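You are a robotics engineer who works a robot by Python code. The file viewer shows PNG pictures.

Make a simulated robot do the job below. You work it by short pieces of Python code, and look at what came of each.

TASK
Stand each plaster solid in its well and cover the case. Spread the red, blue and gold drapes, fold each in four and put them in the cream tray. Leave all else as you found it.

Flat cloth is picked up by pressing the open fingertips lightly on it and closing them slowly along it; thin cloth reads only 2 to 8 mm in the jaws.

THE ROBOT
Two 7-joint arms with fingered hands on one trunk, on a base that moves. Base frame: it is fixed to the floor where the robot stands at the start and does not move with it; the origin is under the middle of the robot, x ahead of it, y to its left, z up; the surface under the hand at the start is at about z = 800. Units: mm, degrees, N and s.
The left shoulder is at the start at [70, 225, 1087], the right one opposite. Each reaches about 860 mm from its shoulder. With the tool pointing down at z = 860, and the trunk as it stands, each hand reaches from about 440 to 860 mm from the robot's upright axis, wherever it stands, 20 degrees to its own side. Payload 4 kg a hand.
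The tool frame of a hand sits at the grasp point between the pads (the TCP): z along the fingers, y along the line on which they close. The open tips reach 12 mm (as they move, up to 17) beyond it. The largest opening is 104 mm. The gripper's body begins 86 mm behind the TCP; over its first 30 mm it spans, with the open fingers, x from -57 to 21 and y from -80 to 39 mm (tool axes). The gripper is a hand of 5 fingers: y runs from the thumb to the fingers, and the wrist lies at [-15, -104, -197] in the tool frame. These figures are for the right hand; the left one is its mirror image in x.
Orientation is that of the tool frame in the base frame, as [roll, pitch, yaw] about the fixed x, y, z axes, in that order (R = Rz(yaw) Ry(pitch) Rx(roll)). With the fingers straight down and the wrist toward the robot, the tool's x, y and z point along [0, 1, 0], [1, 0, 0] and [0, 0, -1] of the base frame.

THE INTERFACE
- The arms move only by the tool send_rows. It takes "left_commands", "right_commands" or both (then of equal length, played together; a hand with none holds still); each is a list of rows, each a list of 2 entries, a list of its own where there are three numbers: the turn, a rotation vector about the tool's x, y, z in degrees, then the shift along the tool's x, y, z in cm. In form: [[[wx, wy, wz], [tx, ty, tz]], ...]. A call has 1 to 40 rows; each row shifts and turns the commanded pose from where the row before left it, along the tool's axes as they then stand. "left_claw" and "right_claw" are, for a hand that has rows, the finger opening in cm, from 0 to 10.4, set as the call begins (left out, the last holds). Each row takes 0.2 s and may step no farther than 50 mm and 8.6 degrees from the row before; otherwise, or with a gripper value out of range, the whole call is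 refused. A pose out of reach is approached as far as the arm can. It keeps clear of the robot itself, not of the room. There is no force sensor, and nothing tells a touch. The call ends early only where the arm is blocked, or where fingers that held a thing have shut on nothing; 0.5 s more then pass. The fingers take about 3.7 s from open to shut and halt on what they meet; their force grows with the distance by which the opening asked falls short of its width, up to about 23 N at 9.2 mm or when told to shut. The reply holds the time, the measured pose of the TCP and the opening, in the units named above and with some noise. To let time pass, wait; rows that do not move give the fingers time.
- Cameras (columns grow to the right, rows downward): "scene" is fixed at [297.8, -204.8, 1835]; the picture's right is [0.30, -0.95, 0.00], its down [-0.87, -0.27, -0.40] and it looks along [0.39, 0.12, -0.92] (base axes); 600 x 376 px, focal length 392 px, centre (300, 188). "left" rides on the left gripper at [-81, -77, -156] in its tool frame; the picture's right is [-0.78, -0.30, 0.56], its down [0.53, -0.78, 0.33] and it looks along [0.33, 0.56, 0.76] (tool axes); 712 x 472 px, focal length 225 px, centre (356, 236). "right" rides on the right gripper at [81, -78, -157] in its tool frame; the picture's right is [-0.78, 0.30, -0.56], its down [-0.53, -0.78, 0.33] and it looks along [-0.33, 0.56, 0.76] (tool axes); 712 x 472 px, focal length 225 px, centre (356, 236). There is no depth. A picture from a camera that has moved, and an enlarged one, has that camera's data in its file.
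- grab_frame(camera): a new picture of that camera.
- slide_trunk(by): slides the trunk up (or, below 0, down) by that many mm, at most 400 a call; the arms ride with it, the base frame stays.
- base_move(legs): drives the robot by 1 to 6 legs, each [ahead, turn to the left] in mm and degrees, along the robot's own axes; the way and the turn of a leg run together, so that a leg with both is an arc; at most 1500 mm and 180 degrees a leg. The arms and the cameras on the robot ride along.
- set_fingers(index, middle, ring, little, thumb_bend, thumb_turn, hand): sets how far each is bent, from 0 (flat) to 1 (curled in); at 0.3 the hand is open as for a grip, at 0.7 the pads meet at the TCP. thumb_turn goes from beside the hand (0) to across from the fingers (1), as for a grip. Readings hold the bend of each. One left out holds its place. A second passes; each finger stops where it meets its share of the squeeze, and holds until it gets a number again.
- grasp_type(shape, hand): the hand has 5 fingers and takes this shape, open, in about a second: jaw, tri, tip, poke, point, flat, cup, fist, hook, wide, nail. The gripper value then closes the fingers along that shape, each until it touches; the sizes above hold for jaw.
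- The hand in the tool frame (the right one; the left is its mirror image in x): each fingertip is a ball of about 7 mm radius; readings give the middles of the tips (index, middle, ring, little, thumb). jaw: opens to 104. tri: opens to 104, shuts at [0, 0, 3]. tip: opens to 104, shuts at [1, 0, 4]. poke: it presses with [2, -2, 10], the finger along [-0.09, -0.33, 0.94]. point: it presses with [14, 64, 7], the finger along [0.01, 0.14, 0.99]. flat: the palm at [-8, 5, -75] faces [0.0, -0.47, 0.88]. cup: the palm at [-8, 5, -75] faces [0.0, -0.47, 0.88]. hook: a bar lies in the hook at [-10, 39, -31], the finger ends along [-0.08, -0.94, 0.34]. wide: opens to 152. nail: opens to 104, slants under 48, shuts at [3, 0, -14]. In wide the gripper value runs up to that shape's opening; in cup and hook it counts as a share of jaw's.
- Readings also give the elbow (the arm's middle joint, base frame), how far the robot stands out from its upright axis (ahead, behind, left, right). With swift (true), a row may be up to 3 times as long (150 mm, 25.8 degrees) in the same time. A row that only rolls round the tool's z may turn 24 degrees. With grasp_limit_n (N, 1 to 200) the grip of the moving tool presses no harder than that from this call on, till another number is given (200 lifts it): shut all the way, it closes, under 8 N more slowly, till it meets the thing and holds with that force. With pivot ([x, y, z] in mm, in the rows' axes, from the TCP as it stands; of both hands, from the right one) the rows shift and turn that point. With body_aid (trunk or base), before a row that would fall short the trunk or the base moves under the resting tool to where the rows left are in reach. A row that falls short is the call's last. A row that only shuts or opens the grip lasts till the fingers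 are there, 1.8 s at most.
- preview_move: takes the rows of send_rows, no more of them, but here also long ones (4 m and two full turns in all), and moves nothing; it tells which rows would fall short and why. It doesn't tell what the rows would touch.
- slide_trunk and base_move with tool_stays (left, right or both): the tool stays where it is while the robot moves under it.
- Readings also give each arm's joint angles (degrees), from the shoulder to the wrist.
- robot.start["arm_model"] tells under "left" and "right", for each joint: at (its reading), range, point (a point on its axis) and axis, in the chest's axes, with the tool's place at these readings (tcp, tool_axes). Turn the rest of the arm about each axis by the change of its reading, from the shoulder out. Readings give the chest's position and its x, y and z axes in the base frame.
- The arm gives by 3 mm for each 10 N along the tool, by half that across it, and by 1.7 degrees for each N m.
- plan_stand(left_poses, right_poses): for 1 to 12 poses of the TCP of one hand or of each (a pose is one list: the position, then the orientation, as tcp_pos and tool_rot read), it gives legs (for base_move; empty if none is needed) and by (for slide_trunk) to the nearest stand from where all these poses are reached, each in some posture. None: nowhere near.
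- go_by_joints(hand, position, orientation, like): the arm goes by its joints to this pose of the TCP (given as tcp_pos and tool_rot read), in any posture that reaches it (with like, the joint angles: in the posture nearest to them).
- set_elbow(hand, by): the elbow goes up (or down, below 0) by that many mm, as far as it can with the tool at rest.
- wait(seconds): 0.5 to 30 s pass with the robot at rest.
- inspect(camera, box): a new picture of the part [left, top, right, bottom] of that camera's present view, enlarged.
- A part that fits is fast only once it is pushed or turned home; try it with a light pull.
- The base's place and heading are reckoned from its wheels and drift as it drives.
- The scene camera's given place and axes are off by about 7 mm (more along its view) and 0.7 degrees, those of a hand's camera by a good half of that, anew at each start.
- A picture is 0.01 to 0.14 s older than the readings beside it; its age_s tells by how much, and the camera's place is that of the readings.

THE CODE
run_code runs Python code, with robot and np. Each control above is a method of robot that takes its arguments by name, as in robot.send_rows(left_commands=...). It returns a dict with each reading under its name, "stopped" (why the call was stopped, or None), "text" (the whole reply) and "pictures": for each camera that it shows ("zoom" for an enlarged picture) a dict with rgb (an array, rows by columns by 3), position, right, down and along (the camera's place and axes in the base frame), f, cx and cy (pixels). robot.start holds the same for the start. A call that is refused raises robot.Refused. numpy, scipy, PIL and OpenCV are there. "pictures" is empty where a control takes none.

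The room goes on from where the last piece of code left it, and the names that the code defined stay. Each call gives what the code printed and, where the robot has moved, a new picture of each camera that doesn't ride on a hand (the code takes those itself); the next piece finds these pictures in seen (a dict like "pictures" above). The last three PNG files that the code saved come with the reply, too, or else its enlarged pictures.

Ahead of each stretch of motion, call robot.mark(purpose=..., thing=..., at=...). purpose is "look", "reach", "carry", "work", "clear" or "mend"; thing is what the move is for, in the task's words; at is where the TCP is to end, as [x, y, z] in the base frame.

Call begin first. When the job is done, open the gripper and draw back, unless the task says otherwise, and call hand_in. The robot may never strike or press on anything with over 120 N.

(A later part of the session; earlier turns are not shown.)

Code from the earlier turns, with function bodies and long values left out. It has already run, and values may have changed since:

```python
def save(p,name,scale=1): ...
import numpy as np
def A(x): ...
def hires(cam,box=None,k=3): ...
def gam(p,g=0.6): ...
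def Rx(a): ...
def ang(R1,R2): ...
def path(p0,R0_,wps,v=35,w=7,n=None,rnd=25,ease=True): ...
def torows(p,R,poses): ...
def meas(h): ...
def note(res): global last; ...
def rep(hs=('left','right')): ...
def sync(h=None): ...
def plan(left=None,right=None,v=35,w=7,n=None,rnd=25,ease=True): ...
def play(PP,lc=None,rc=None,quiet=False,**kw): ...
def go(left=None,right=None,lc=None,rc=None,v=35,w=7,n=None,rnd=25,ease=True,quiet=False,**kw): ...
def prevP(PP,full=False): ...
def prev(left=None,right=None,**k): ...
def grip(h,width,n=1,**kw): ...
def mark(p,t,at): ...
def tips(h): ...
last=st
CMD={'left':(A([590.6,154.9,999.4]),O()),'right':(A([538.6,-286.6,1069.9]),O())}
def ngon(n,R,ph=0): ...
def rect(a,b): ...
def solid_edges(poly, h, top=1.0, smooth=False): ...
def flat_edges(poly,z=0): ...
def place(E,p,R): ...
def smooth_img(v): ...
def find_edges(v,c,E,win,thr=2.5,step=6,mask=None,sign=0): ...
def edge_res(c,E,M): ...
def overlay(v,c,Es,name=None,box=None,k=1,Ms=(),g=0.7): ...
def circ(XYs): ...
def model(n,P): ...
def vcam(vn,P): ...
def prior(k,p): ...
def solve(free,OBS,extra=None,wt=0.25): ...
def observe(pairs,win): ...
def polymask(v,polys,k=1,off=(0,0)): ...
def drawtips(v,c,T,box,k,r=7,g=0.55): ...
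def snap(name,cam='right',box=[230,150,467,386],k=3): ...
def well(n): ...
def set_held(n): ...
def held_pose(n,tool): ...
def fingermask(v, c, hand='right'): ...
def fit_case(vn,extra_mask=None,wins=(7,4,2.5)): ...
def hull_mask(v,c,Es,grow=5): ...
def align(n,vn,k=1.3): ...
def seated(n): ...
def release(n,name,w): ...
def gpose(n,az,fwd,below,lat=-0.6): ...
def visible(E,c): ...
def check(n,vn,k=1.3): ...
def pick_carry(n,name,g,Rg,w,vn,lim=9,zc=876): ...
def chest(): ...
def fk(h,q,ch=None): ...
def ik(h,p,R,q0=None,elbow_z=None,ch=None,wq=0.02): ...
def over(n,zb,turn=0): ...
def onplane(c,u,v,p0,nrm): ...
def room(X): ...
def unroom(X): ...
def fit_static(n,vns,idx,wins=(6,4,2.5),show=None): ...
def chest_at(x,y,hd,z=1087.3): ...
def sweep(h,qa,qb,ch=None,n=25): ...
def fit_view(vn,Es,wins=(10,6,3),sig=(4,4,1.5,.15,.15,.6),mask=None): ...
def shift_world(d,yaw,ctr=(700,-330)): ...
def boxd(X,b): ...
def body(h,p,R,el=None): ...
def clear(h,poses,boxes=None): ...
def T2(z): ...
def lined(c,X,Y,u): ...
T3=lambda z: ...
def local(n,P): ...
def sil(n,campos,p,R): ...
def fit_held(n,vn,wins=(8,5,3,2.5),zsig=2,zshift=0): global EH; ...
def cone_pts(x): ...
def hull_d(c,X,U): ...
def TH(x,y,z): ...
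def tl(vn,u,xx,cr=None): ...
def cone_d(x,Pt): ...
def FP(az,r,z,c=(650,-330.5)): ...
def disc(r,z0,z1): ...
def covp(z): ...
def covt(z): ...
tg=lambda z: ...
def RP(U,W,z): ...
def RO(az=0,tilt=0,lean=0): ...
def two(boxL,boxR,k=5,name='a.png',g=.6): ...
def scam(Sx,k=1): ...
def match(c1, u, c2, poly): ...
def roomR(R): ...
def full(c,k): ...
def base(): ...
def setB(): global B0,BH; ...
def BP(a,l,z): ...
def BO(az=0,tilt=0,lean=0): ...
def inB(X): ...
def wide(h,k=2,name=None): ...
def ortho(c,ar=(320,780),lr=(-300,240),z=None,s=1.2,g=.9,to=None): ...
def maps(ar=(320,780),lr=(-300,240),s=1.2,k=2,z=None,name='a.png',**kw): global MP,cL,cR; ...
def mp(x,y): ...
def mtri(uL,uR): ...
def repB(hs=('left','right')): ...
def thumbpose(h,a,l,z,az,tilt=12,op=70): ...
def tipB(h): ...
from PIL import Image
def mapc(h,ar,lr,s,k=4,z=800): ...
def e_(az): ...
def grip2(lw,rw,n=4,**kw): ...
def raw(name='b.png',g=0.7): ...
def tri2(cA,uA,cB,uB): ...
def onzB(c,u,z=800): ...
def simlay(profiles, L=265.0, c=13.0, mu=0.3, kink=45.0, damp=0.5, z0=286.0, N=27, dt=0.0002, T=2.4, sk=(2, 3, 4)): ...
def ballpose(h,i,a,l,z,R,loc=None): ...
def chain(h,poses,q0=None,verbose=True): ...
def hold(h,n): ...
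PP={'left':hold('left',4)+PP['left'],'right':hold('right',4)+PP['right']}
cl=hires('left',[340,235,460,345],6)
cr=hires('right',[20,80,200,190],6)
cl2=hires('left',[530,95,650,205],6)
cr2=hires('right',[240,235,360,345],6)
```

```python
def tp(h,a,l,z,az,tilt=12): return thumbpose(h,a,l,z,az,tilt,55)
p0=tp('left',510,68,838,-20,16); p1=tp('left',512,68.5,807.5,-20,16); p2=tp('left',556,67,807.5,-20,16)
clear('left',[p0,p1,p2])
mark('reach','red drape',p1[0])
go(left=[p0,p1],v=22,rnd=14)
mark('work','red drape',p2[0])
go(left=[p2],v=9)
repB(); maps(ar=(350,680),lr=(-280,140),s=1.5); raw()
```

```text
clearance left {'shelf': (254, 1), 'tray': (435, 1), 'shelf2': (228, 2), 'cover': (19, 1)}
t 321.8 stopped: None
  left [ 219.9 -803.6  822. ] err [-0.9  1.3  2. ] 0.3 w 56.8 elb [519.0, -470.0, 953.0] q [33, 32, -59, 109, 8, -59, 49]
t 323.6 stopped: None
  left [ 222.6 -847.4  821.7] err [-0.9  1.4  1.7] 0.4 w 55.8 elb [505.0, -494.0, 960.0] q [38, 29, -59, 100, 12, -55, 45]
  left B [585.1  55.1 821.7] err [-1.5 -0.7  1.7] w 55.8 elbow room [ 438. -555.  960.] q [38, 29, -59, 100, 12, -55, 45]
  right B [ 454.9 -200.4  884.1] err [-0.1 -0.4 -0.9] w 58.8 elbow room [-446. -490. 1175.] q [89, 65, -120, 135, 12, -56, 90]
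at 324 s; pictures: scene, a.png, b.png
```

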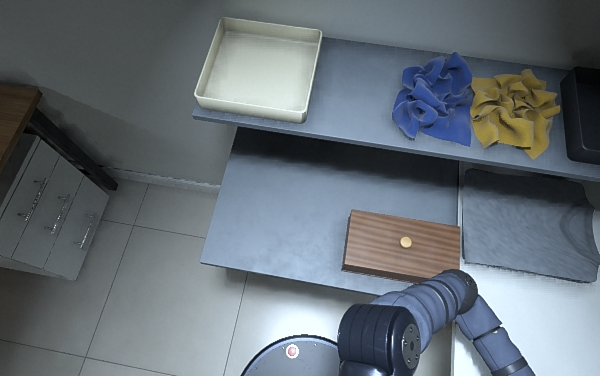

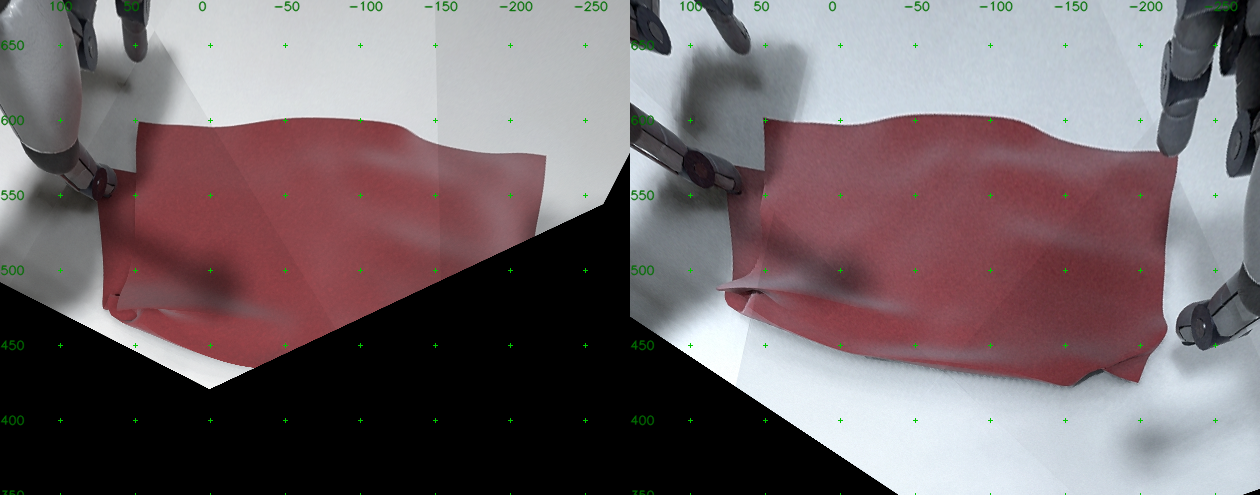

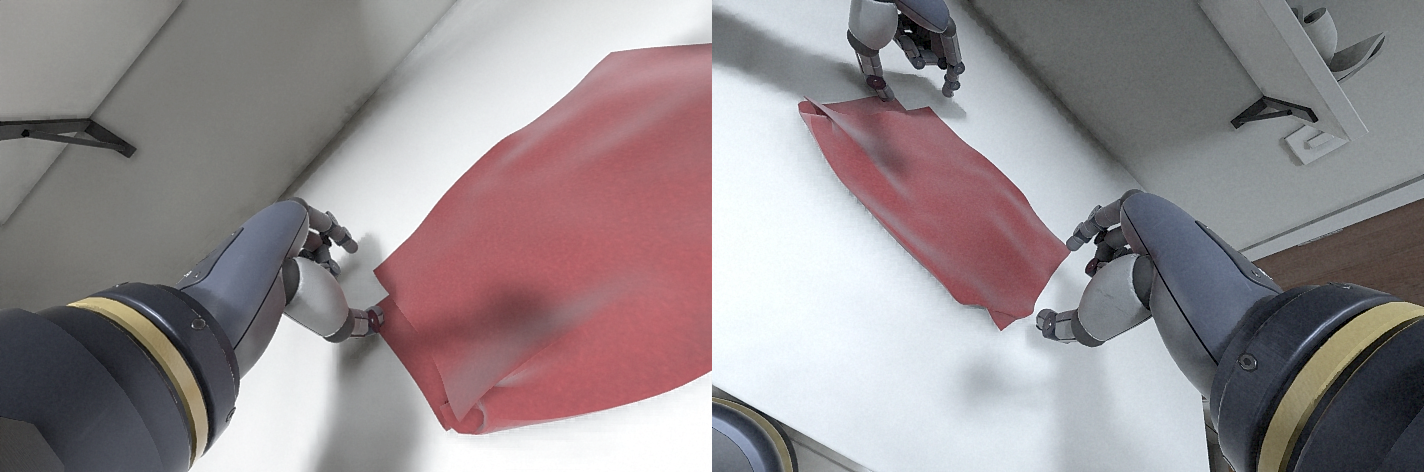

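```python
I0=np.array([556,66.]); 
Lp=I0-37.5*e_(12); L2=I0-54*e_(4)
a0=tp('left',552,67,835,-14,12)
print(clear('left',[a0,(BP(*Lp,840),BO(10,2)),(BP(*Lp,811),BO(12)),(BP(*L2,810),BO(4))]))
mark('reach','red drape',BP(*Lp,811))
go(left=[a0,(BP(*Lp,845),BO(11,1)),(BP(*Lp,811),BO(12))],v=18,rnd=14,lc=61)
repB(); print(tipB('left')); maps(ar=(350,680),lr=(-280,140),s=1.5)
```

```text
clearance left {'shelf': (264, 0), 'tray': (472, 0), 'shelf2': (207, 0), 'cover': (49, 0)}
49
t 326.0 stopped: None
  left [ 218.  -780.8  812.9] err [-1.5  0.8  1.9] 0.1 w 63.2 elb [445.0, -500.0, 932.0] q [35, 18, -56, 104, 4, -94, 67]
  left B [518.4  56.8 812.9] err [-0.9 -1.4  1.9] w 63.2 elbow room [ 377. -553.  932.] q [35, 18, -56, 104, 4, -94, 67]
  right B [ 454.9 -200.5  884.3] err [-0.1 -0.5 -0.7] w 58.8 elbow room [-446. -490. 1175.] q [89, 65, -120, 135, 12, -56, 90]
[[554.5  64.7 808.6]
 [480.6  47.9 809.4]]
at 326 s; pictures: scene, a.png
```

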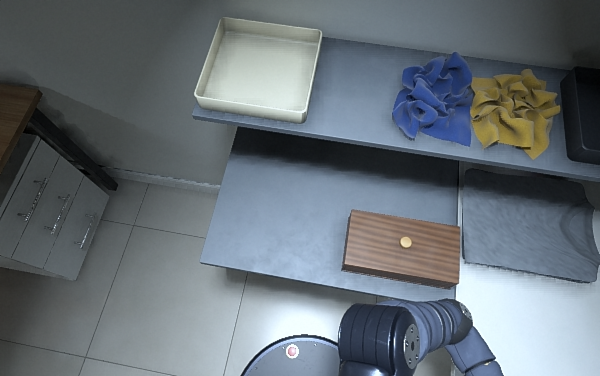

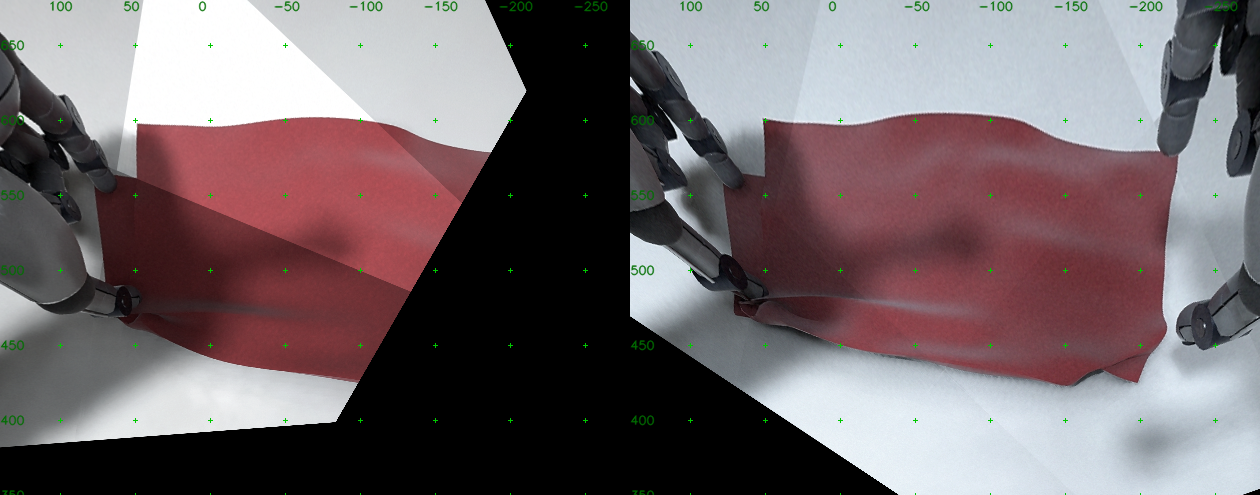

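```python
mark('work','red drape',BP(*L2,810))
go(left=[(BP(*L2,810),BO(4))],lc=94,n=6,ease=False)
repB(); print(tipB('left')); maps(ar=(350,680),lr=(-280,140),s=1.5)
```

```text
t 327.6 stopped: None
  left [ 220.6 -762.5  810.5] err [-1.3  1.6  0.5] 0.3 w 90.0 elb [467.0, -487.0, 932.0] q [33, 22, -57, 109, 8, -91, 62]
  left B [500.4  61.1 810.5] err [-1.7 -1.2  0.5] w 90.0 elbow room [ 401. -543.  932.] q [33, 22, -57, 109, 8, -91, 62]
  right B [ 454.9 -200.5  884.2] err [-0.1 -0.5 -0.8] w 58.8 elbow room [-446. -490. 1175.] q [89, 65, -120, 135, 12, -56, 90]
[[554.6  65.6 807.6]
 [444.4  55.4 808.5]]
at 328 s; pictures: scene, a.png
```

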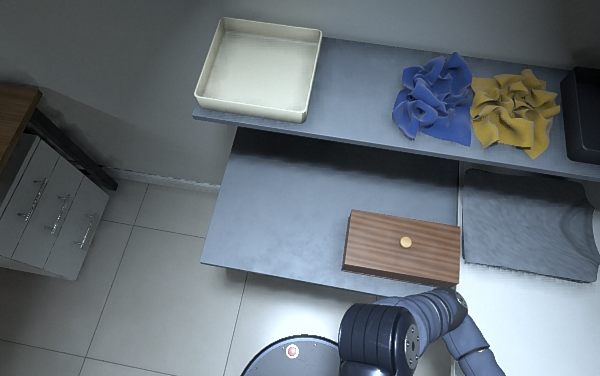

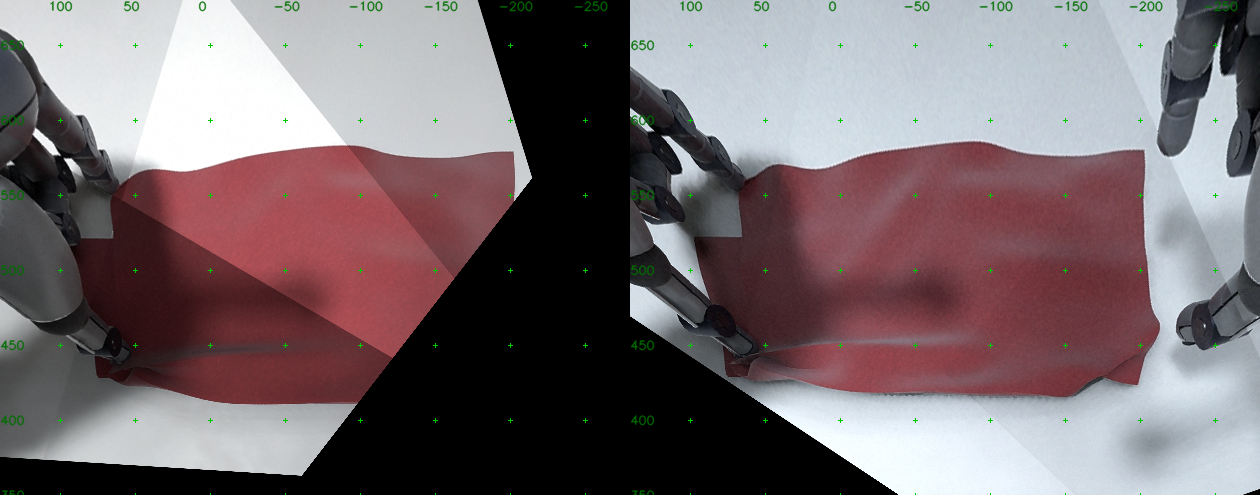

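```python
def idx(h,a,l,z,az,tilt=-5,op=55):
    R=BO(az,tilt);return (BP(a,l,z)-R@A([0,(op/2+6.5),3.8]),R)
lA=(BP(500,64,842),BO(2,0)); lB=idx('left',511,86,845,-70); 
rB=idx('right',442,22,845,75)
LL=[lA,(BP(502,90,860),BO(-35,0)),lB,idx('left',511,86,807,-70),idx('left',550,73,807,-70)]
clear('left',LL); chain('left',LL)
chain('right',[(BP(445,-110,870),BO(45,4)),rB,idx('right',442,22,810,75)])
```

```text
clearance left {'shelf': (271, 1), 'tray': (444, 1), 'shelf2': (188, 4), 'cover': (26, 1)}
   left [500.  64. 842.] err 0.0 [ 35.  23. -55. 113.  11. -94.  60.] elbow [259. 337. 942.]
   left [502.  90. 860.] err 0.0 [ 39.  36. -51. 113.  40. -72.  23.] elbow [250. 407. 981.]
   left [500. 118. 852.] err 0.0 [ 43.  37. -49. 102.  68. -74. -24.] elbow [262. 413. 998.]
   left [500. 118. 814.] err 0.0 [ 40.  37. -50.  98.  66. -70. -27.] elbow [253. 409. 985.]
   left [539. 105. 814.] err 0.0 [ 44.  31. -51.  89.  67. -70. -31.] elbow [280. 382. 988.]
   right [ 445. -110.  870.] err 0.0 [ 103.   47. -133.  125.   31.  -30.   69.] elbow [ 303. -455. 1228.]
   right [433. -10. 852.] err 0.0 [ 103.   23. -130.  110.   79.  -22.   16.] elbow [ 373. -342. 1243.]
   right [433. -10. 817.] err 0.0 [  97.   23. -130.  107.   72.  -21.   19.] elbow [ 378. -338. 1213.]
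at 328 s; pictures: none, as the robot has not moved
```

```python
def trunk(by,**kw):
    z0=last['chest position'][2]
    r=robot.slide_trunk(by=by,**kw); note(r); dz=last['chest position'][2]-z0
    print('trunk',round(dz,1),r['stopped'],last['trunk travel left (down, up)']); return r
def resync(*hs):
    for h in hs or ('left','right'):
        sync(h); CMD[h]=(CMD[h][0]+np.array([0,0,1.0]),CMD[h][1])
mark('reach','red drape',idx('left',511,86,807,-70)[0])
old={h:CMD[h] for h in CMD}
trunk(55)
for h in ('left','right'): print(h,np.round(meas(h)[0]-old[h][0],1))
for h in ('left','right'): CMD[h]=(old[h][0]+np.array([0,0,55.]),old[h][1])
repB(); maps(ar=(350,680),lr=(-280,140),s=1.5)
```

```text
trunk 54.2 None [-738.0, 202.0]
left [-0.8  1.6 53.6]
right [-0.  -0.4 52.8]
  left B [500.5  61.6 863.6] err [-1.7 -0.7 -1.4] w 92.6 elbow room [ 404. -544.  989.] q [34, 22, -58, 109, 8, -90, 63]
  right B [ 455.4 -200.   937.8] err [ 0.4 -0.  -2.2] w 58.8 elbow room [-445. -492. 1232.] q [90, 64, -122, 135, 12, -56, 91]
at 329 s; pictures: scene, a.png
```

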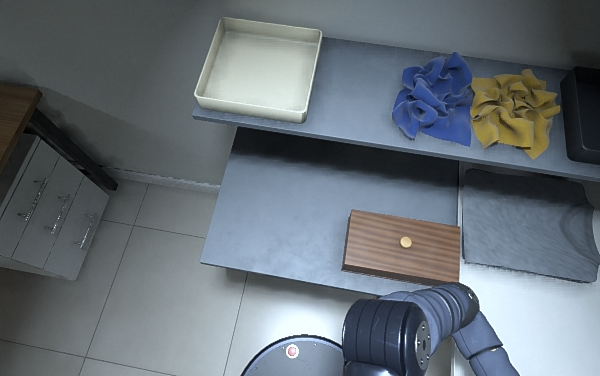

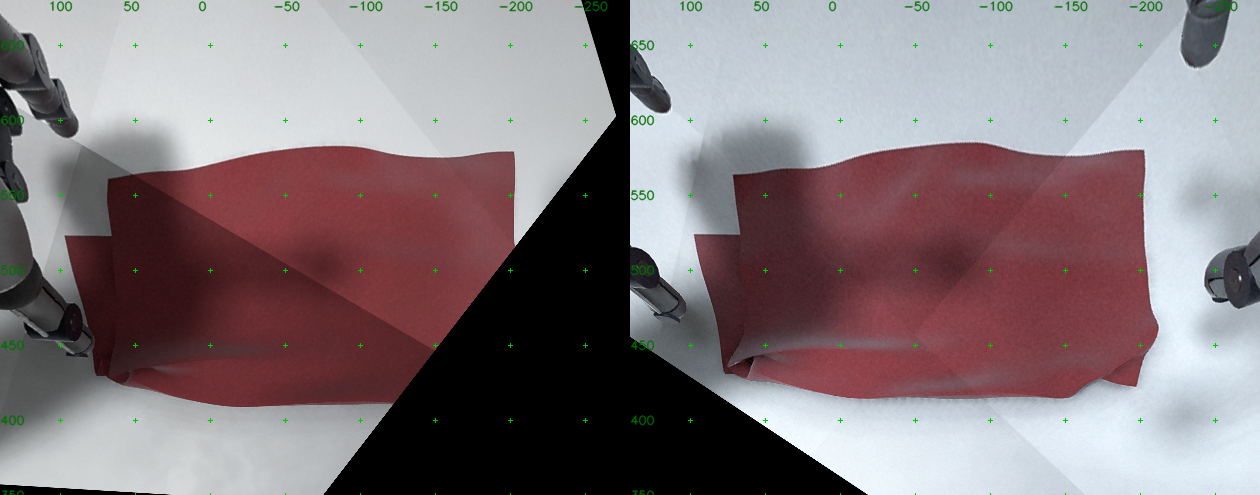

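```python
CMD['left']=(CMD['left'][0]+[0,0,-0.5],CMD['left'][1]); CMD['right']=(CMD['right'][0]+[0,0,-1.2],CMD['right'][1])
LL=[(BP(502,95,862),BO(-40,-2)),idx('left',511,84,835,-70),idx('left',511,84,807,-70)]
RR=[(BP(445,-120,890),BO(45,4)),idx('right',441,34,842,75),idx('right',441,34,810.5,75)]
clear('left',LL)
PP=plan(left=LL,right=RR,v=26,rnd=18); prevP(PP)
play(PP,lc=55,rc=55)
repB(); print(tipB('left'),tipB('right')); maps(ar=(350,680),lr=(-280,140),s=1.5); raw()
```

```text
clearance left {'shelf': (229, 0), 'tray': (411, 0), 'shelf2': (214, 1), 'cover': (54, 0)}
preview 14 rows: every row is in reach
t 332.2 stopped: None
  left [ 273.3 -755.4  815.2] err [-1.4  1.1  1.5] 0.3 w 53.9 elb [554.0, -493.0, 1059.0] q [44, 39, -65, 93, 70, -55, -27]
  right [ 155.2 -700.   817. ] err [ 0.2  0.3 -0.2] 0.3 w 45.7 elb [-165.0, -684.9, 1228.0] q [90, 19, -132, 100, 61, -18, 27]
  left B [498.3 114.2 815.2] err [-1.2 -1.3  1.5] w 53.9 elbow room [ 486. -560. 1059.] q [44, 39, -65, 93, 70, -55, -27]
  right B [432.1   1.8 817. ] err [-0.2  0.2 -0.2] w 45.7 elbow room [-251. -658. 1228.] q [90, 19, -132, 100, 61, -18, 27]
[[510.5  82.2 808.1]
 [485.3 147.4 814.6]] [[437.6  26.7 811.1]
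 [423.6 -28.4 817. ]]
at 333 s; pictures: scene, a.png, b.png
```

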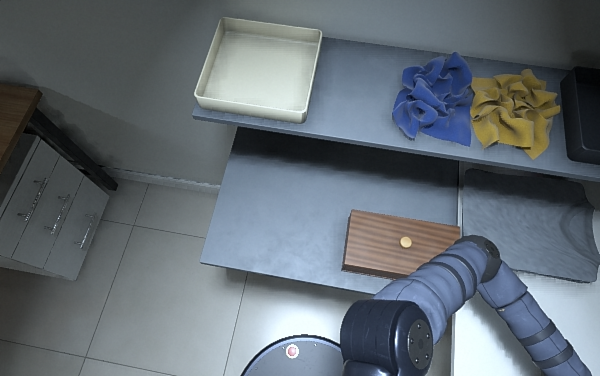

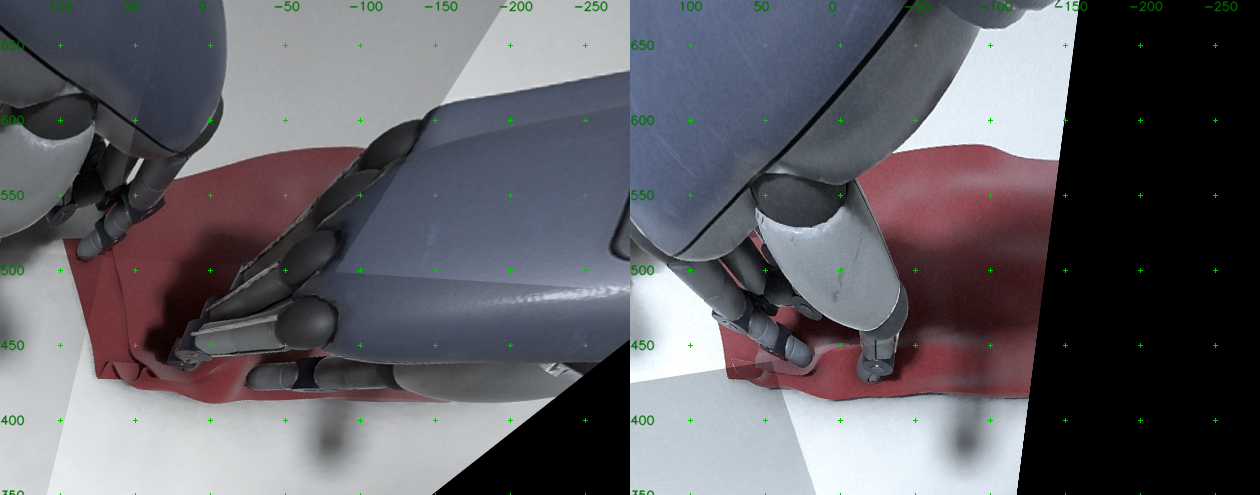

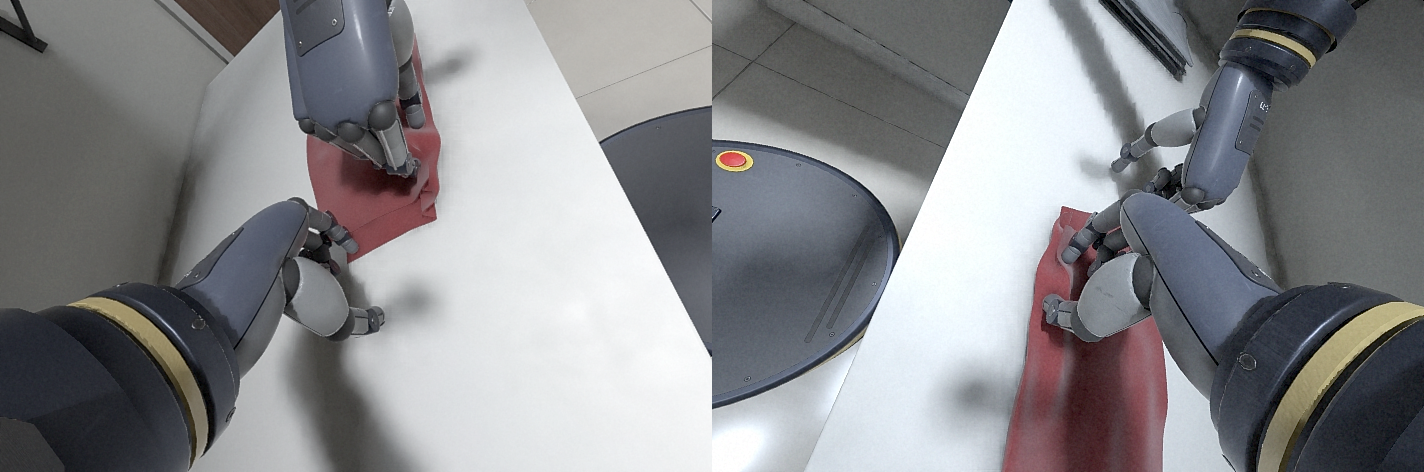

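```python
p=idx('left',552,76,806.3,-70)
mark('work','red drape',p[0])
go(left=[p],v=7)
repB(); print(tipB('left'),tipB('right')); maps(ar=(350,680),lr=(-280,140),s=1.5)
cl=hires('left',[270,150,470,290],5); save(gam(cl,0.7),'b.png')
```

```text
t 334.8 stopped: None
  left [ 269.3 -796.8  815.5] err [-1.3  1.3  2.5] 0.5 w 55.1 elb [530.0, -518.0, 1058.0] q [48, 34, -65, 83, 73, -57, -33]
  left B [539.1 106.4 815.5] err [-1.4 -1.2  2.5] w 55.1 elbow room [ 459. -582. 1058.] q [48, 34, -65, 83, 73, -57, -33]
  right B [432.1   1.7 817.3] err [-0.3  0.1  0.1] w 52.1 elbow room [-252. -658. 1228.] q [90, 19, -132, 101, 61, -18, 27]
[[550.5  74.9 808.1]
 [526.1 139.6 814.8]] [[440.3  33.6 810.4]
 [423.  -32.4 818. ]]
at 335 s; pictures: scene, a.png, b.png
```

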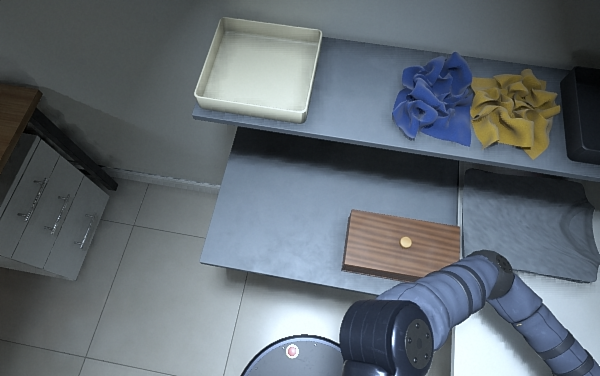

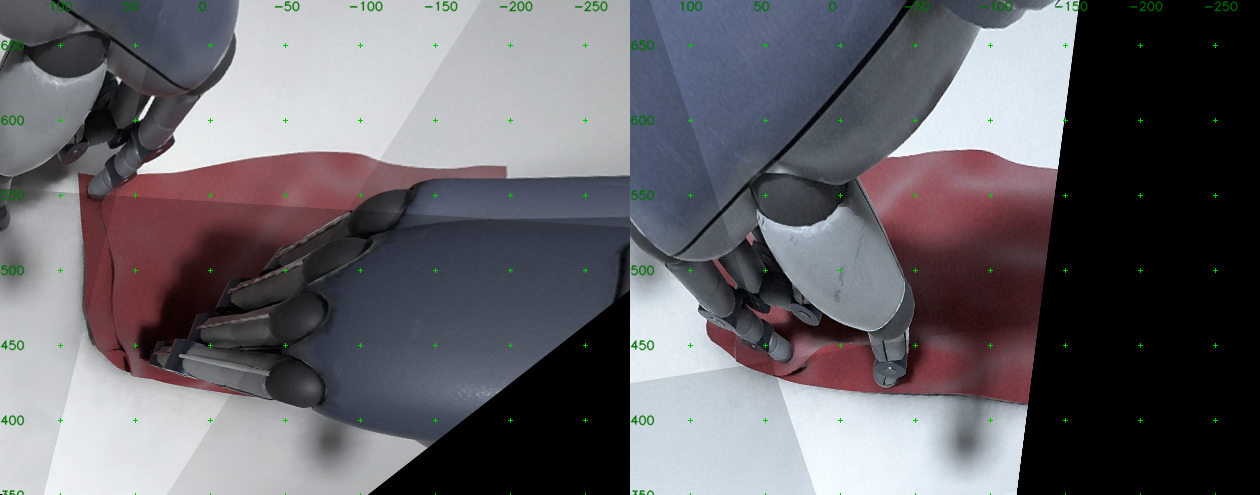

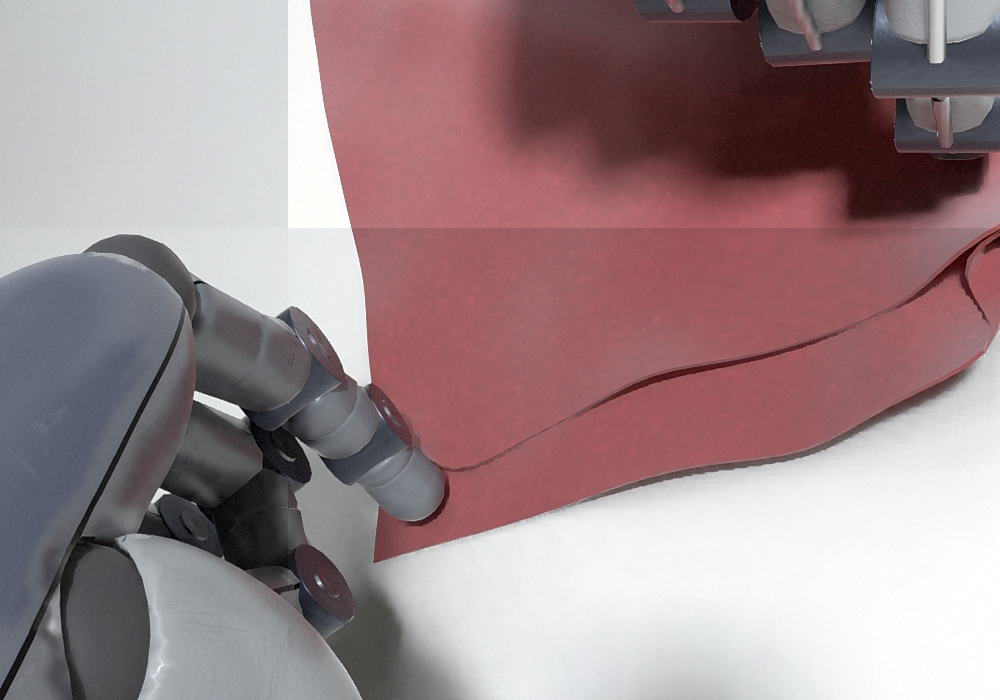

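```python
print(last['chest position'])
for name,aL,aR in (('right near',545,435),):
  print(name)
  qL=chain('left',[(BP(aL,-60,860),BO(-85)),(BP(aL,-60,811),BO(-90)),(BP(aL,-60,970),BO(-90,8))])
  qR=chain('right',[(BP(aR,-60,860),BO(85)),(BP(aR,-60,811),BO(90)),(BP(aR,-60,970),BO(90,8))])
  print(' tray equivalents (trunk +200)')
  for l_,z in ((0,1130),(70,1100),(-70,965),(-70,1100),(70,965)):
    chain('left',[(BP(620,l_,z),BO(-90,10))],q0=qL); chain('right',[(BP(510,l_,z),BO(90,10))],q0=qR)
```

```text
[112.8, -268.9, 1243.6]
right near
   left [545. -60. 860.] err 0.0 [ 55.  12. -67.  70.  76. -61. -40.] elbow [ 342.  275. 1065.]
   left [545. -60. 811.] err 0.0 [ 53.   8. -67.  60.  79. -59. -53.] elbow [ 336.  255. 1051.]
   left [545. -60. 970.] err 0.0 [ 61.  16. -60.  78.  86. -68. -42.] elbow [ 355.  297. 1094.]
   right [435. -60. 860.] err 0.0 [  85.   38. -118.  105.   95.  -26.  -27.] elbow [ 337. -415. 1211.]
   right [435. -60. 811.] err 0.0 [  77.   36. -115.   98.  101.  -27.  -43.] elbow [ 337. -404. 1171.]
   right [435. -60. 970.] err 0.0 [  88.   47. -105.  111.  113.  -37.  -43.] elbow [ 307. -454. 1232.]
 tray equivalents (trunk +200)
   left [ 620.    0. 1130.] err 0.0 [ 79.  14. -51.  59.  97. -83. -49.] elbow [ 389.  289. 1192.]
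   right [ 510.    0. 1130.] err 0.0 [100.  34. -93.  93. 127. -53. -40.] elbow [ 349. -393. 1293.]
   left [ 620.   70. 1100.] err 0.0 [ 74.  22. -49.  63.  99. -85. -54.] elbow [ 372.  335. 1171.]
   right [ 510.   70. 1100.] err 0.0 [ 98.  24. -96.  89. 123. -47. -36.] elbow [ 376. -339. 1285.]
   left [620. -70. 965.] err 0.0 [ 66.   5. -56.  50.  91. -69. -59.] elbow [ 375.  236. 1120.]
   right [510. -70. 965.] err 0.0 [ 83.  43. -97.  93. 123. -45. -58.] elbow [ 323. -433. 1208.]
   left [ 620.  -70. 1100.] err 0.0 [ 78.   5. -54.  54.  93. -78. -49.] elbow [ 394.  240. 1185.]
   right [ 510.  -70. 1100.] err 0.0 [ 97.  44. -94.  96. 128. -55. -48.] elbow [ 319. -439. 1272.]
   left [620.  70. 965.] err 0.0 [ 62.  21. -52.  59.  96. -77. -65.] elbow [ 352.  331. 1110.]
   right [510.  70. 965.] err 0.0 [  85.   22. -100.   87.  116.  -37.  -43.] elbow [ 380. -332. 1211.]
at 335 s; pictures: none, as the robot has not moved
```

```python
LL=[(CMD['left'][0]+[0,0,32],CMD['left'][1]),(BP(548,30,868),BO(-80,-2)),(BP(550,-50,850),BO(-88,0))]
RR=[(CMD['right'][0]+[0,0,32],CMD['right'][1]),(BP(432,-40,866),BO(84,-2)),(BP(433,-60,850),BO(90,0))]
PP=plan(left=LL,right=RR,v=24,rnd=20); prevP(PP)
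mark('reach','red drape',BP(435,-58,811))
play(PP,lc=55,rc=55)
repB(); maps(ar=(350,680),lr=(-280,140),s=1.5); raw()
```

```text
preview 11 rows: every row is in reach
t 337.5 stopped: None
  left [ 113.9 -821.3  849.4] err [-0.8  1.  -0.6] 0.3 w 55.3 elb [418.0, -585.0, 1063.0] q [55, 12, -66, 67, 79, -62, -46]
  right [  93.4 -706.8  849.9] err [-0.3 -0.1 -0.1] 0.3 w 55.9 elb [-263.0, -648.0, 1207.0] q [84, 37, -119, 103, 103, -27, -40]
  left B [549.  -50.7 849.4] err [-1.  -0.7 -0.6] w 55.3 elbow room [ 340. -634. 1063.] q [55, 12, -66, 67, 79, -62, -46]
  right B [433.1 -60.3 849.9] err [ 0.1 -0.3 -0.1] w 55.9 elbow room [-344. -609. 1207.] q [84, 37, -119, 103, 103, -27, -40]
at 338 s; pictures: scene, a.png, b.png
```

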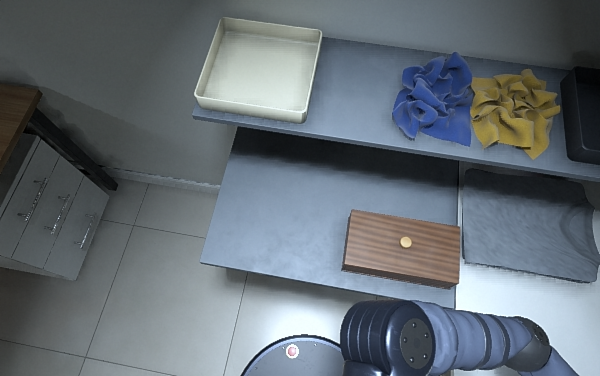

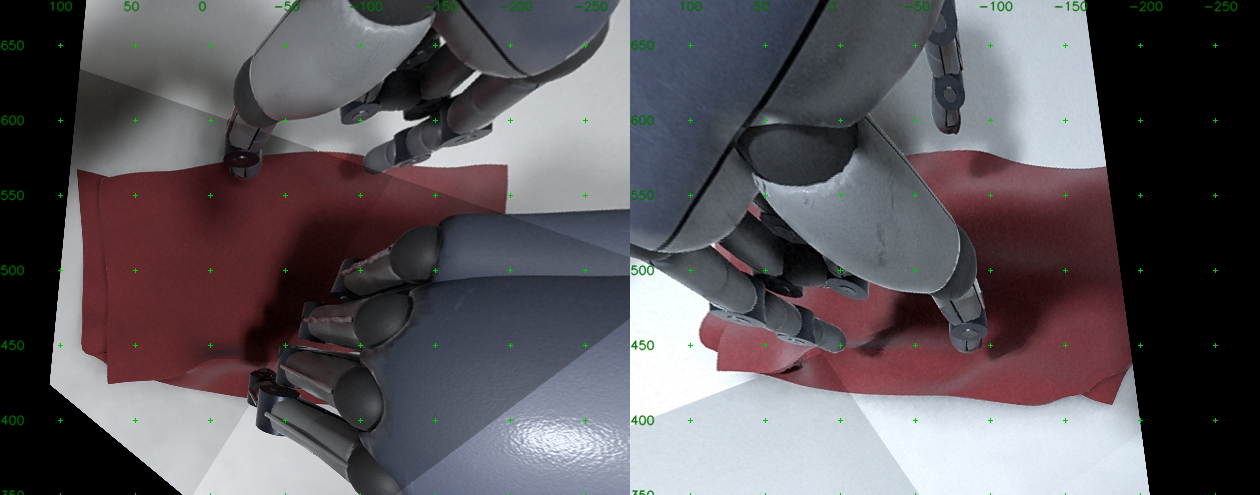

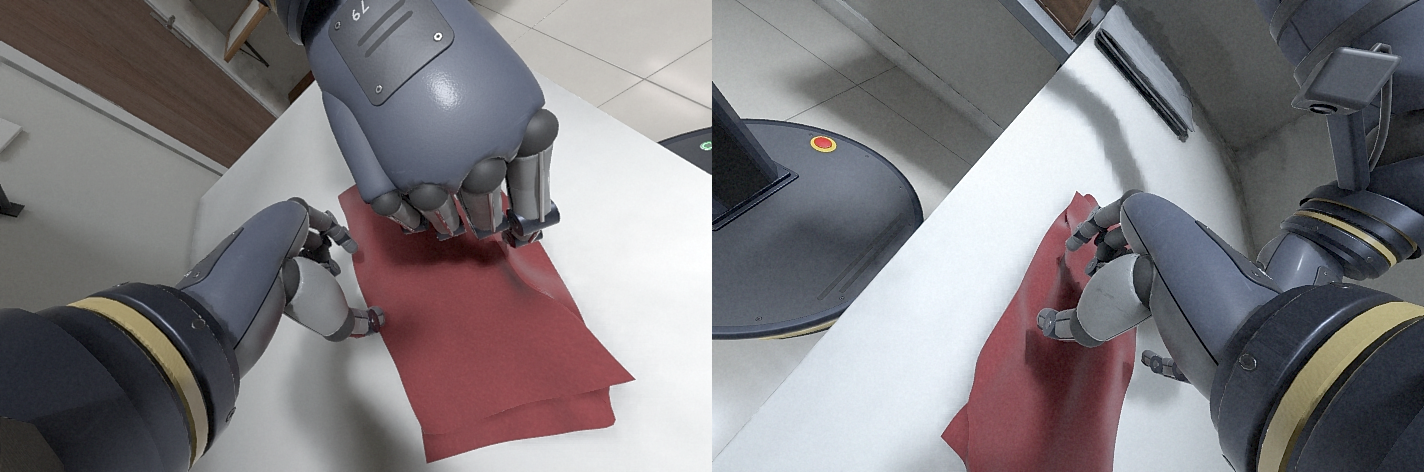

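```python
go(left=[(BP(543,-58,830),BO(-90)),(BP(543,-58,811.0),BO(-90))],right=[(BP(433,-56,830),BO(90)),(BP(433,-56,810.6),BO(90))],v=12,rnd=8)
repB(); print(tipB('left'),tipB('right'))
mark('work','red drape',BP(433,-56,811))
grip2(0,0,3,grasp_limit_n=14)
repB(); print(tipB('left'),tipB('right'))
two([290,200,470,380],[242,200,422,380],k=4,name='b.png'); maps(ar=(350,680),lr=(-280,140),s=1.5)
```

```text
t 339.2 stopped: None
  left [ 105.7 -814.7  812.4] err [-0.3  1.3  1.4] 0.1 w 55.3 elb [402.0, -579.0, 1049.0] q [52, 9, -67, 62, 79, -60, -52]
  right [  98.2 -706.2  812.8] err [0.5 0.1 2.2] 0.3 w 56.5 elb [-249.0, -652.0, 1185.0] q [80, 34, -120, 98, 103, -24, -42]
  left B [541.6 -58.2 812.4] err [-1.4 -0.2  1.4] w 55.3 elbow room [ 325. -626. 1049.] q [52, 9, -67, 62, 79, -60, -52]
  right B [432.9 -55.5 812.8] err [-0.1  0.5  2.2] w 56.5 elbow room [-330. -615. 1185.] q [80, 34, -120, 98, 103, -24, -42]
[[540.8 -91.2 808.5]
 [540.8 -22.7 808.9]] [[433.1 -21.  809. ]
 [433.3 -91.5 810.3]]
stopped None
  left B [541.5 -58.5 813.9] err [-1.5 -0.5  2.9] w 0.0 elbow room [ 325. -626. 1050.] q [52, 9, -67, 62, 79, -60, -52]
  right B [433.  -55.1 813.3] err [0.  0.9 2.7] w 0.8 elbow room [-330. -615. 1184.] q [80, 34, -120, 98, 103, -24, -42]
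[[538.1 -62.  809.2]
 [539.6 -47.8 810.6]] [[431.2 -55.5 810.6]
 [434.8 -69.  809.7]]
at 343 s; pictures: scene, b.png, a.png
```

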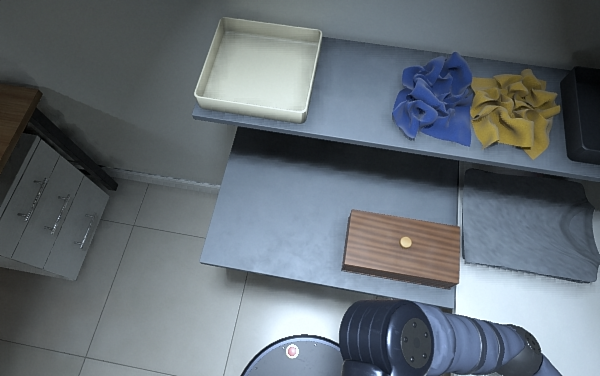

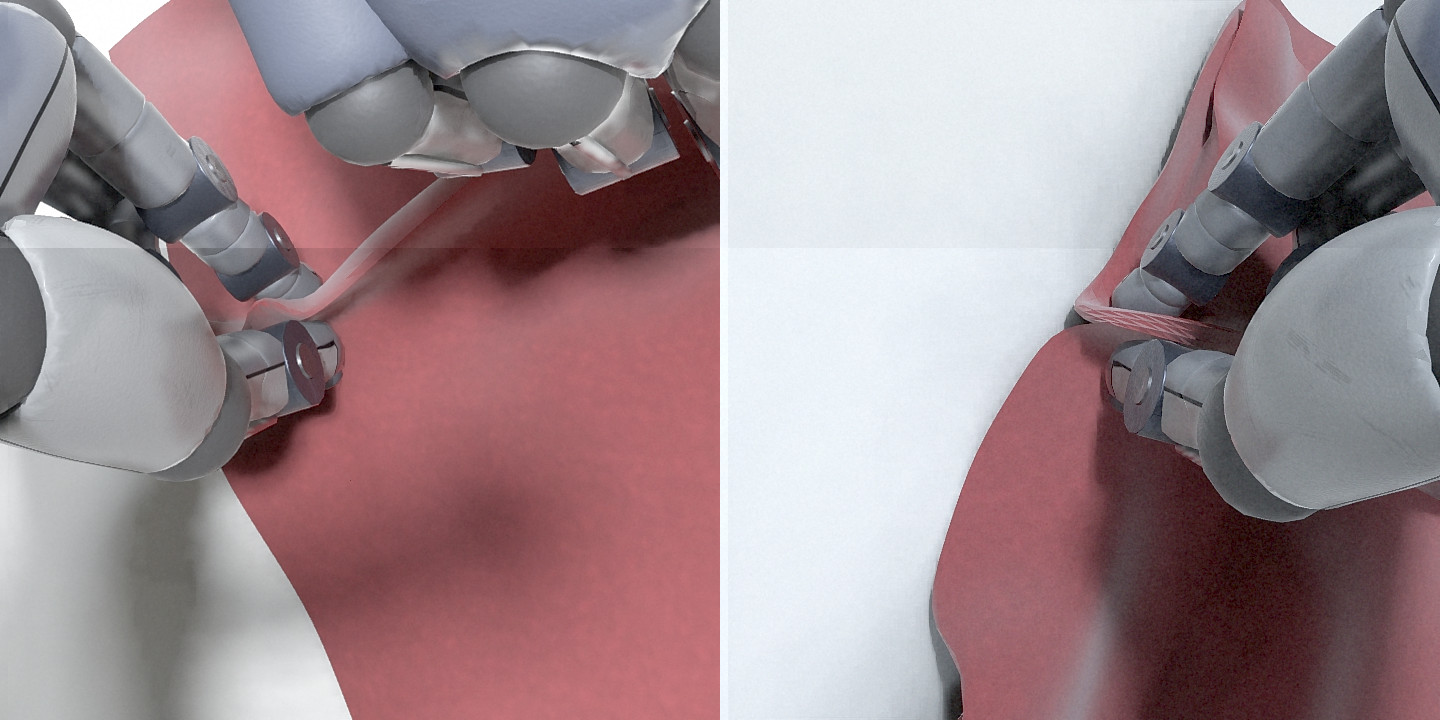

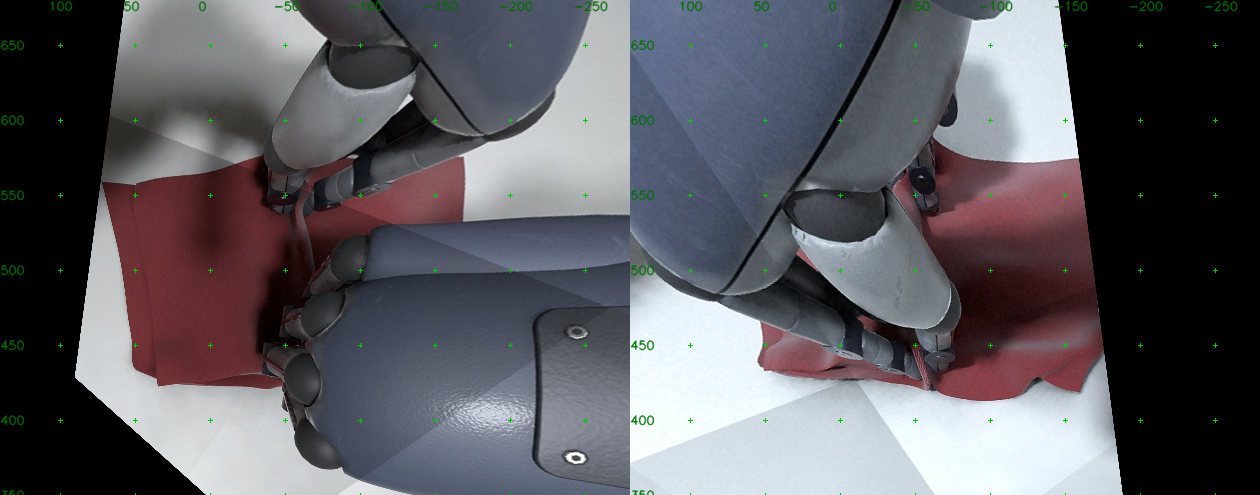

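```python
mark('work','red drape',BP(435,-57,975))
go(left=[(BP(543,-58,870),BO(-90))],right=[(BP(433,-57,870),BO(90))],v=12)
repB(); raw()
```

```text
t 344.7 stopped: None
  left [ 105.3 -814.8  869.5] err [-0.7  1.2 -0.5] 0.1 w 0.0 elb [419.0, -590.0, 1070.0] q [57, 12, -67, 70, 80, -64, -45]
  right [  97.  -706.3  869.7] err [ 0.3  0.1 -0.3] 0.3 w 0.7 elb [-263.0, -650.0, 1222.0] q [88, 37, -120, 105, 104, -27, -38]
  left B [541.7 -58.6 869.5] err [-1.3 -0.6 -0.5] w 0.0 elbow room [ 340. -639. 1070.] q [57, 12, -67, 70, 80, -64, -45]
  right B [432.9 -56.7 869.7] err [-0.1  0.3 -0.3] w 0.7 elbow room [-344. -611. 1222.] q [88, 37, -120, 105, 104, -27, -38]
at 345 s; pictures: scene, b.png
```

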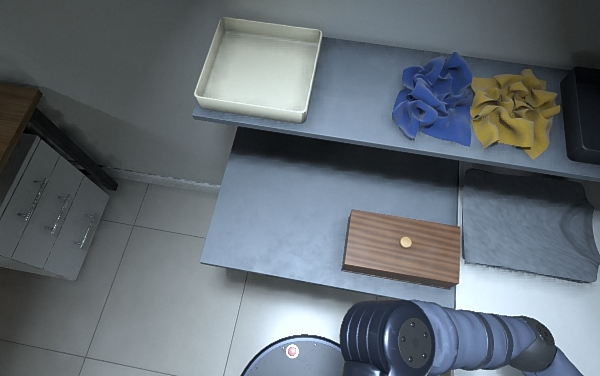

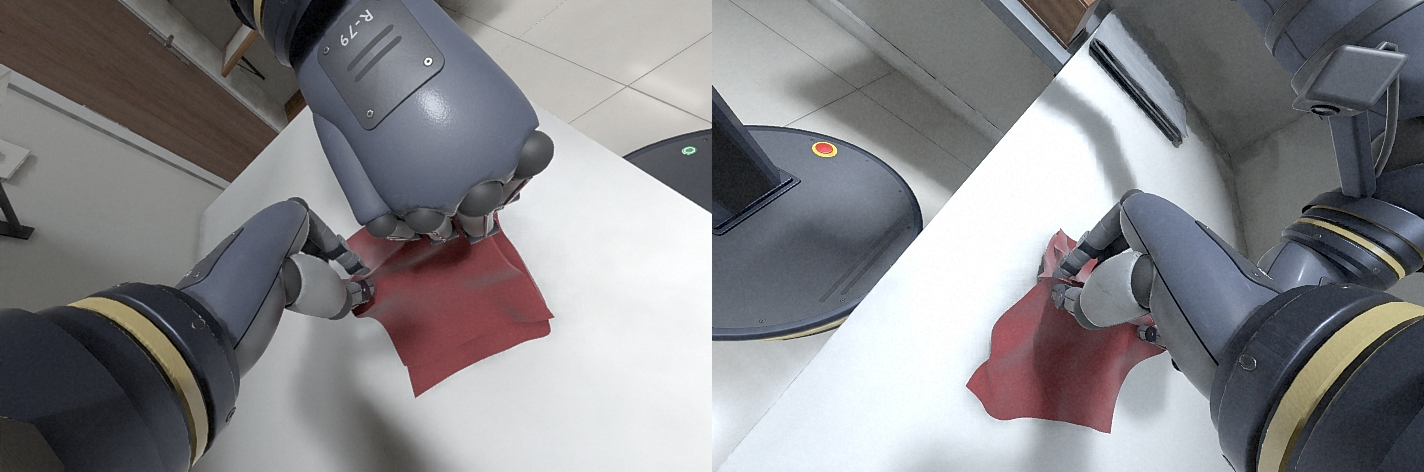

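```python
mark('carry','red drape',BP(433,-57,1065))
old={h:CMD[h] for h in CMD}; z0=last['chest position'][2]
trunk(195); dz=last['chest position'][2]-z0
for h in ('left','right'): CMD[h]=(old[h][0]+np.array([0,0,dz]),old[h][1])
repB(); raw()
cl=hires('left',[300,200,560,420],4); cr=hires('right',[200,200,460,420],4)
Image.fromarray(np.hstack([gam(cl,0.7)['rgb'],gam(cr,0.7)['rgb']])).save('c.png')
```

```text
trunk 195.2 None [-933.0, 7.0]
  left B [ 542.1  -58.9 1063.1] err [-0.9 -0.9 -2.1] w 0.0 elbow room [ 340. -639. 1265.] q [57, 12, -67, 70, 80, -64, -45]
  right B [ 433.2  -57.5 1063.6] err [ 0.2 -0.5 -1.6] w 0.7 elbow room [-344. -611. 1416.] q [88, 37, -120, 105, 104, -27, -38]
at 348 s; pictures: scene, b.png
```

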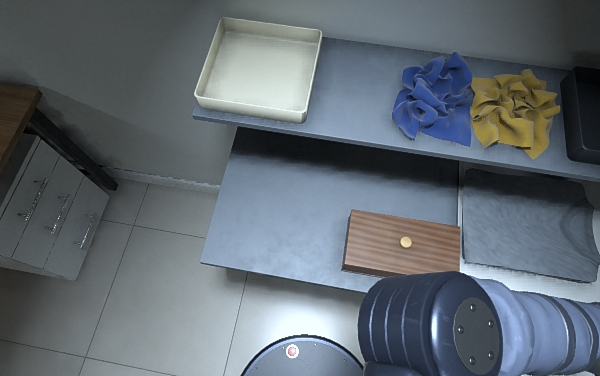

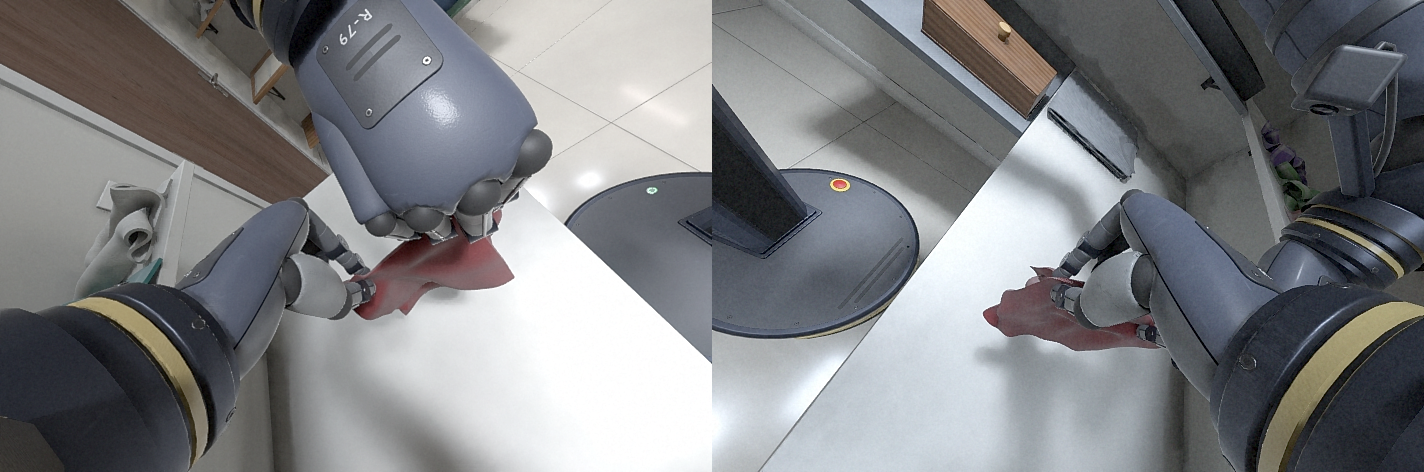

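```python
save(gam(cl,0.7),'b.png'); save(gam(cr,0.7),'c.png')
qL=np.array(last['left_joint angles'],float); qR=np.array(last['right_joint angles'],float)
print('lift'); qL=chain('left',[(BP(560,-20,1345),BO(-90,6))],q0=qL); qR=chain('right',[(BP(450,-20,1345),BO(90,6))],q0=qR)
for lc_ in (215,150):
  print('tray at l',lc_)
  chain('left',[(BP(629,lc_+70,1320),BO(-90,0)),(BP(629,lc_-75,1165),BO(-90,-10)),(BP(629,lc_-70,1320),BO(-90,0)),(BP(629,lc_+75,1165),BO(-90,15))],q0=qL)
  chain('right',[(BP(519,lc_+70,1320),BO(90,0)),(BP(519,lc_-75,1165),BO(90,15)),(BP(519,lc_-70,1320),BO(90,0)),(BP(519,lc_+75,1165),BO(90,-10))],q0=qR)
```

```text
lift
   left [ 560.  -20. 1345.] err 0.0 [ 79.  17. -54.  77.  96. -83. -34.] elbow [ 387.  307. 1389.]
   right [ 450.  -20. 1345.] err 0.0 [111.  39. -99. 107. 127. -51. -32.] elbow [ 321. -420. 1528.]
tray at l 215
   left [ 629.  285. 1320.] err 0.0 [  83.   35.  -51.   47.   99. -103.  -73.] elbow [ 350.  399. 1417.]
   left [ 629.  140. 1165.] err 0.0 [ 70.  23. -60.  59.  87. -85. -61.] elbow [ 365.  340. 1343.]
   left [ 629.  145. 1320.] err 0.0 [ 81.  25. -52.  58.  97. -95. -57.] elbow [ 374.  351. 1403.]
   left [ 629.  290. 1165.] err 0.0 [ 67.  33. -45.  34. 105. -95. -94.] elbow [ 338.  391. 1338.]
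   right [ 519.  285. 1320.] err 0.9 [100. -23. -91.  37. 119. -63. -34.] elbow [ 361.  -78. 1489.]
   right [ 519.  140. 1165.] err 0.0 [ 79.  13. -93.  78. 113. -37. -43.] elbow [ 389. -283. 1375.]
   right [ 519.  145. 1320.] err 0.0 [102.   5. -93.  72. 118. -58. -28.] elbow [ 394. -236. 1502.]
   right [ 519.  290. 1165.] err 19.7 [ 82. -23. -90.  41.  95. -57. -29.] elbow [ 363.  -78. 1395.]
tray at l 150
   left [ 629.  220. 1320.] err 0.0 [ 82.  31. -52.  54.  99. -99. -65.] elbow [ 359.  383. 1408.]
   left [ 629.   75. 1165.] err 0.0 [ 72.  16. -62.  56.  85. -82. -56.] elbow [ 378.  301. 1345.]
   left [ 629.   80. 1320.] err 0.0 [ 82.  19. -54.  57.  95. -92. -53.] elbow [ 386.  316. 1405.]
   left [ 629.  225. 1165.] err 0.0 [ 63.  31. -45.  47. 105. -89. -84.] elbow [ 334.  385. 1318.]
   right [ 519.  220. 1320.] err 0.0 [ 105.   -9. -100.   57.  128.  -56.  -32.] elbow [ 382. -155. 1519.]
   right [ 519.   75. 1165.] err 0.0 [ 83.  23. -99.  85. 123. -35. -51.] elbow [ 379. -337. 1397.]
   right [ 519.   80. 1320.] err 0.0 [ 107.   15. -100.   81.  126.  -55.  -33.] elbow [ 381. -294. 1527.]
   right [ 519.  225. 1165.] err 0.0 [  92.  -18. -109.   46.  120.  -54.  -34.] elbow [ 378. -104. 1441.]
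at 348 s; pictures: b.png, c.png
```

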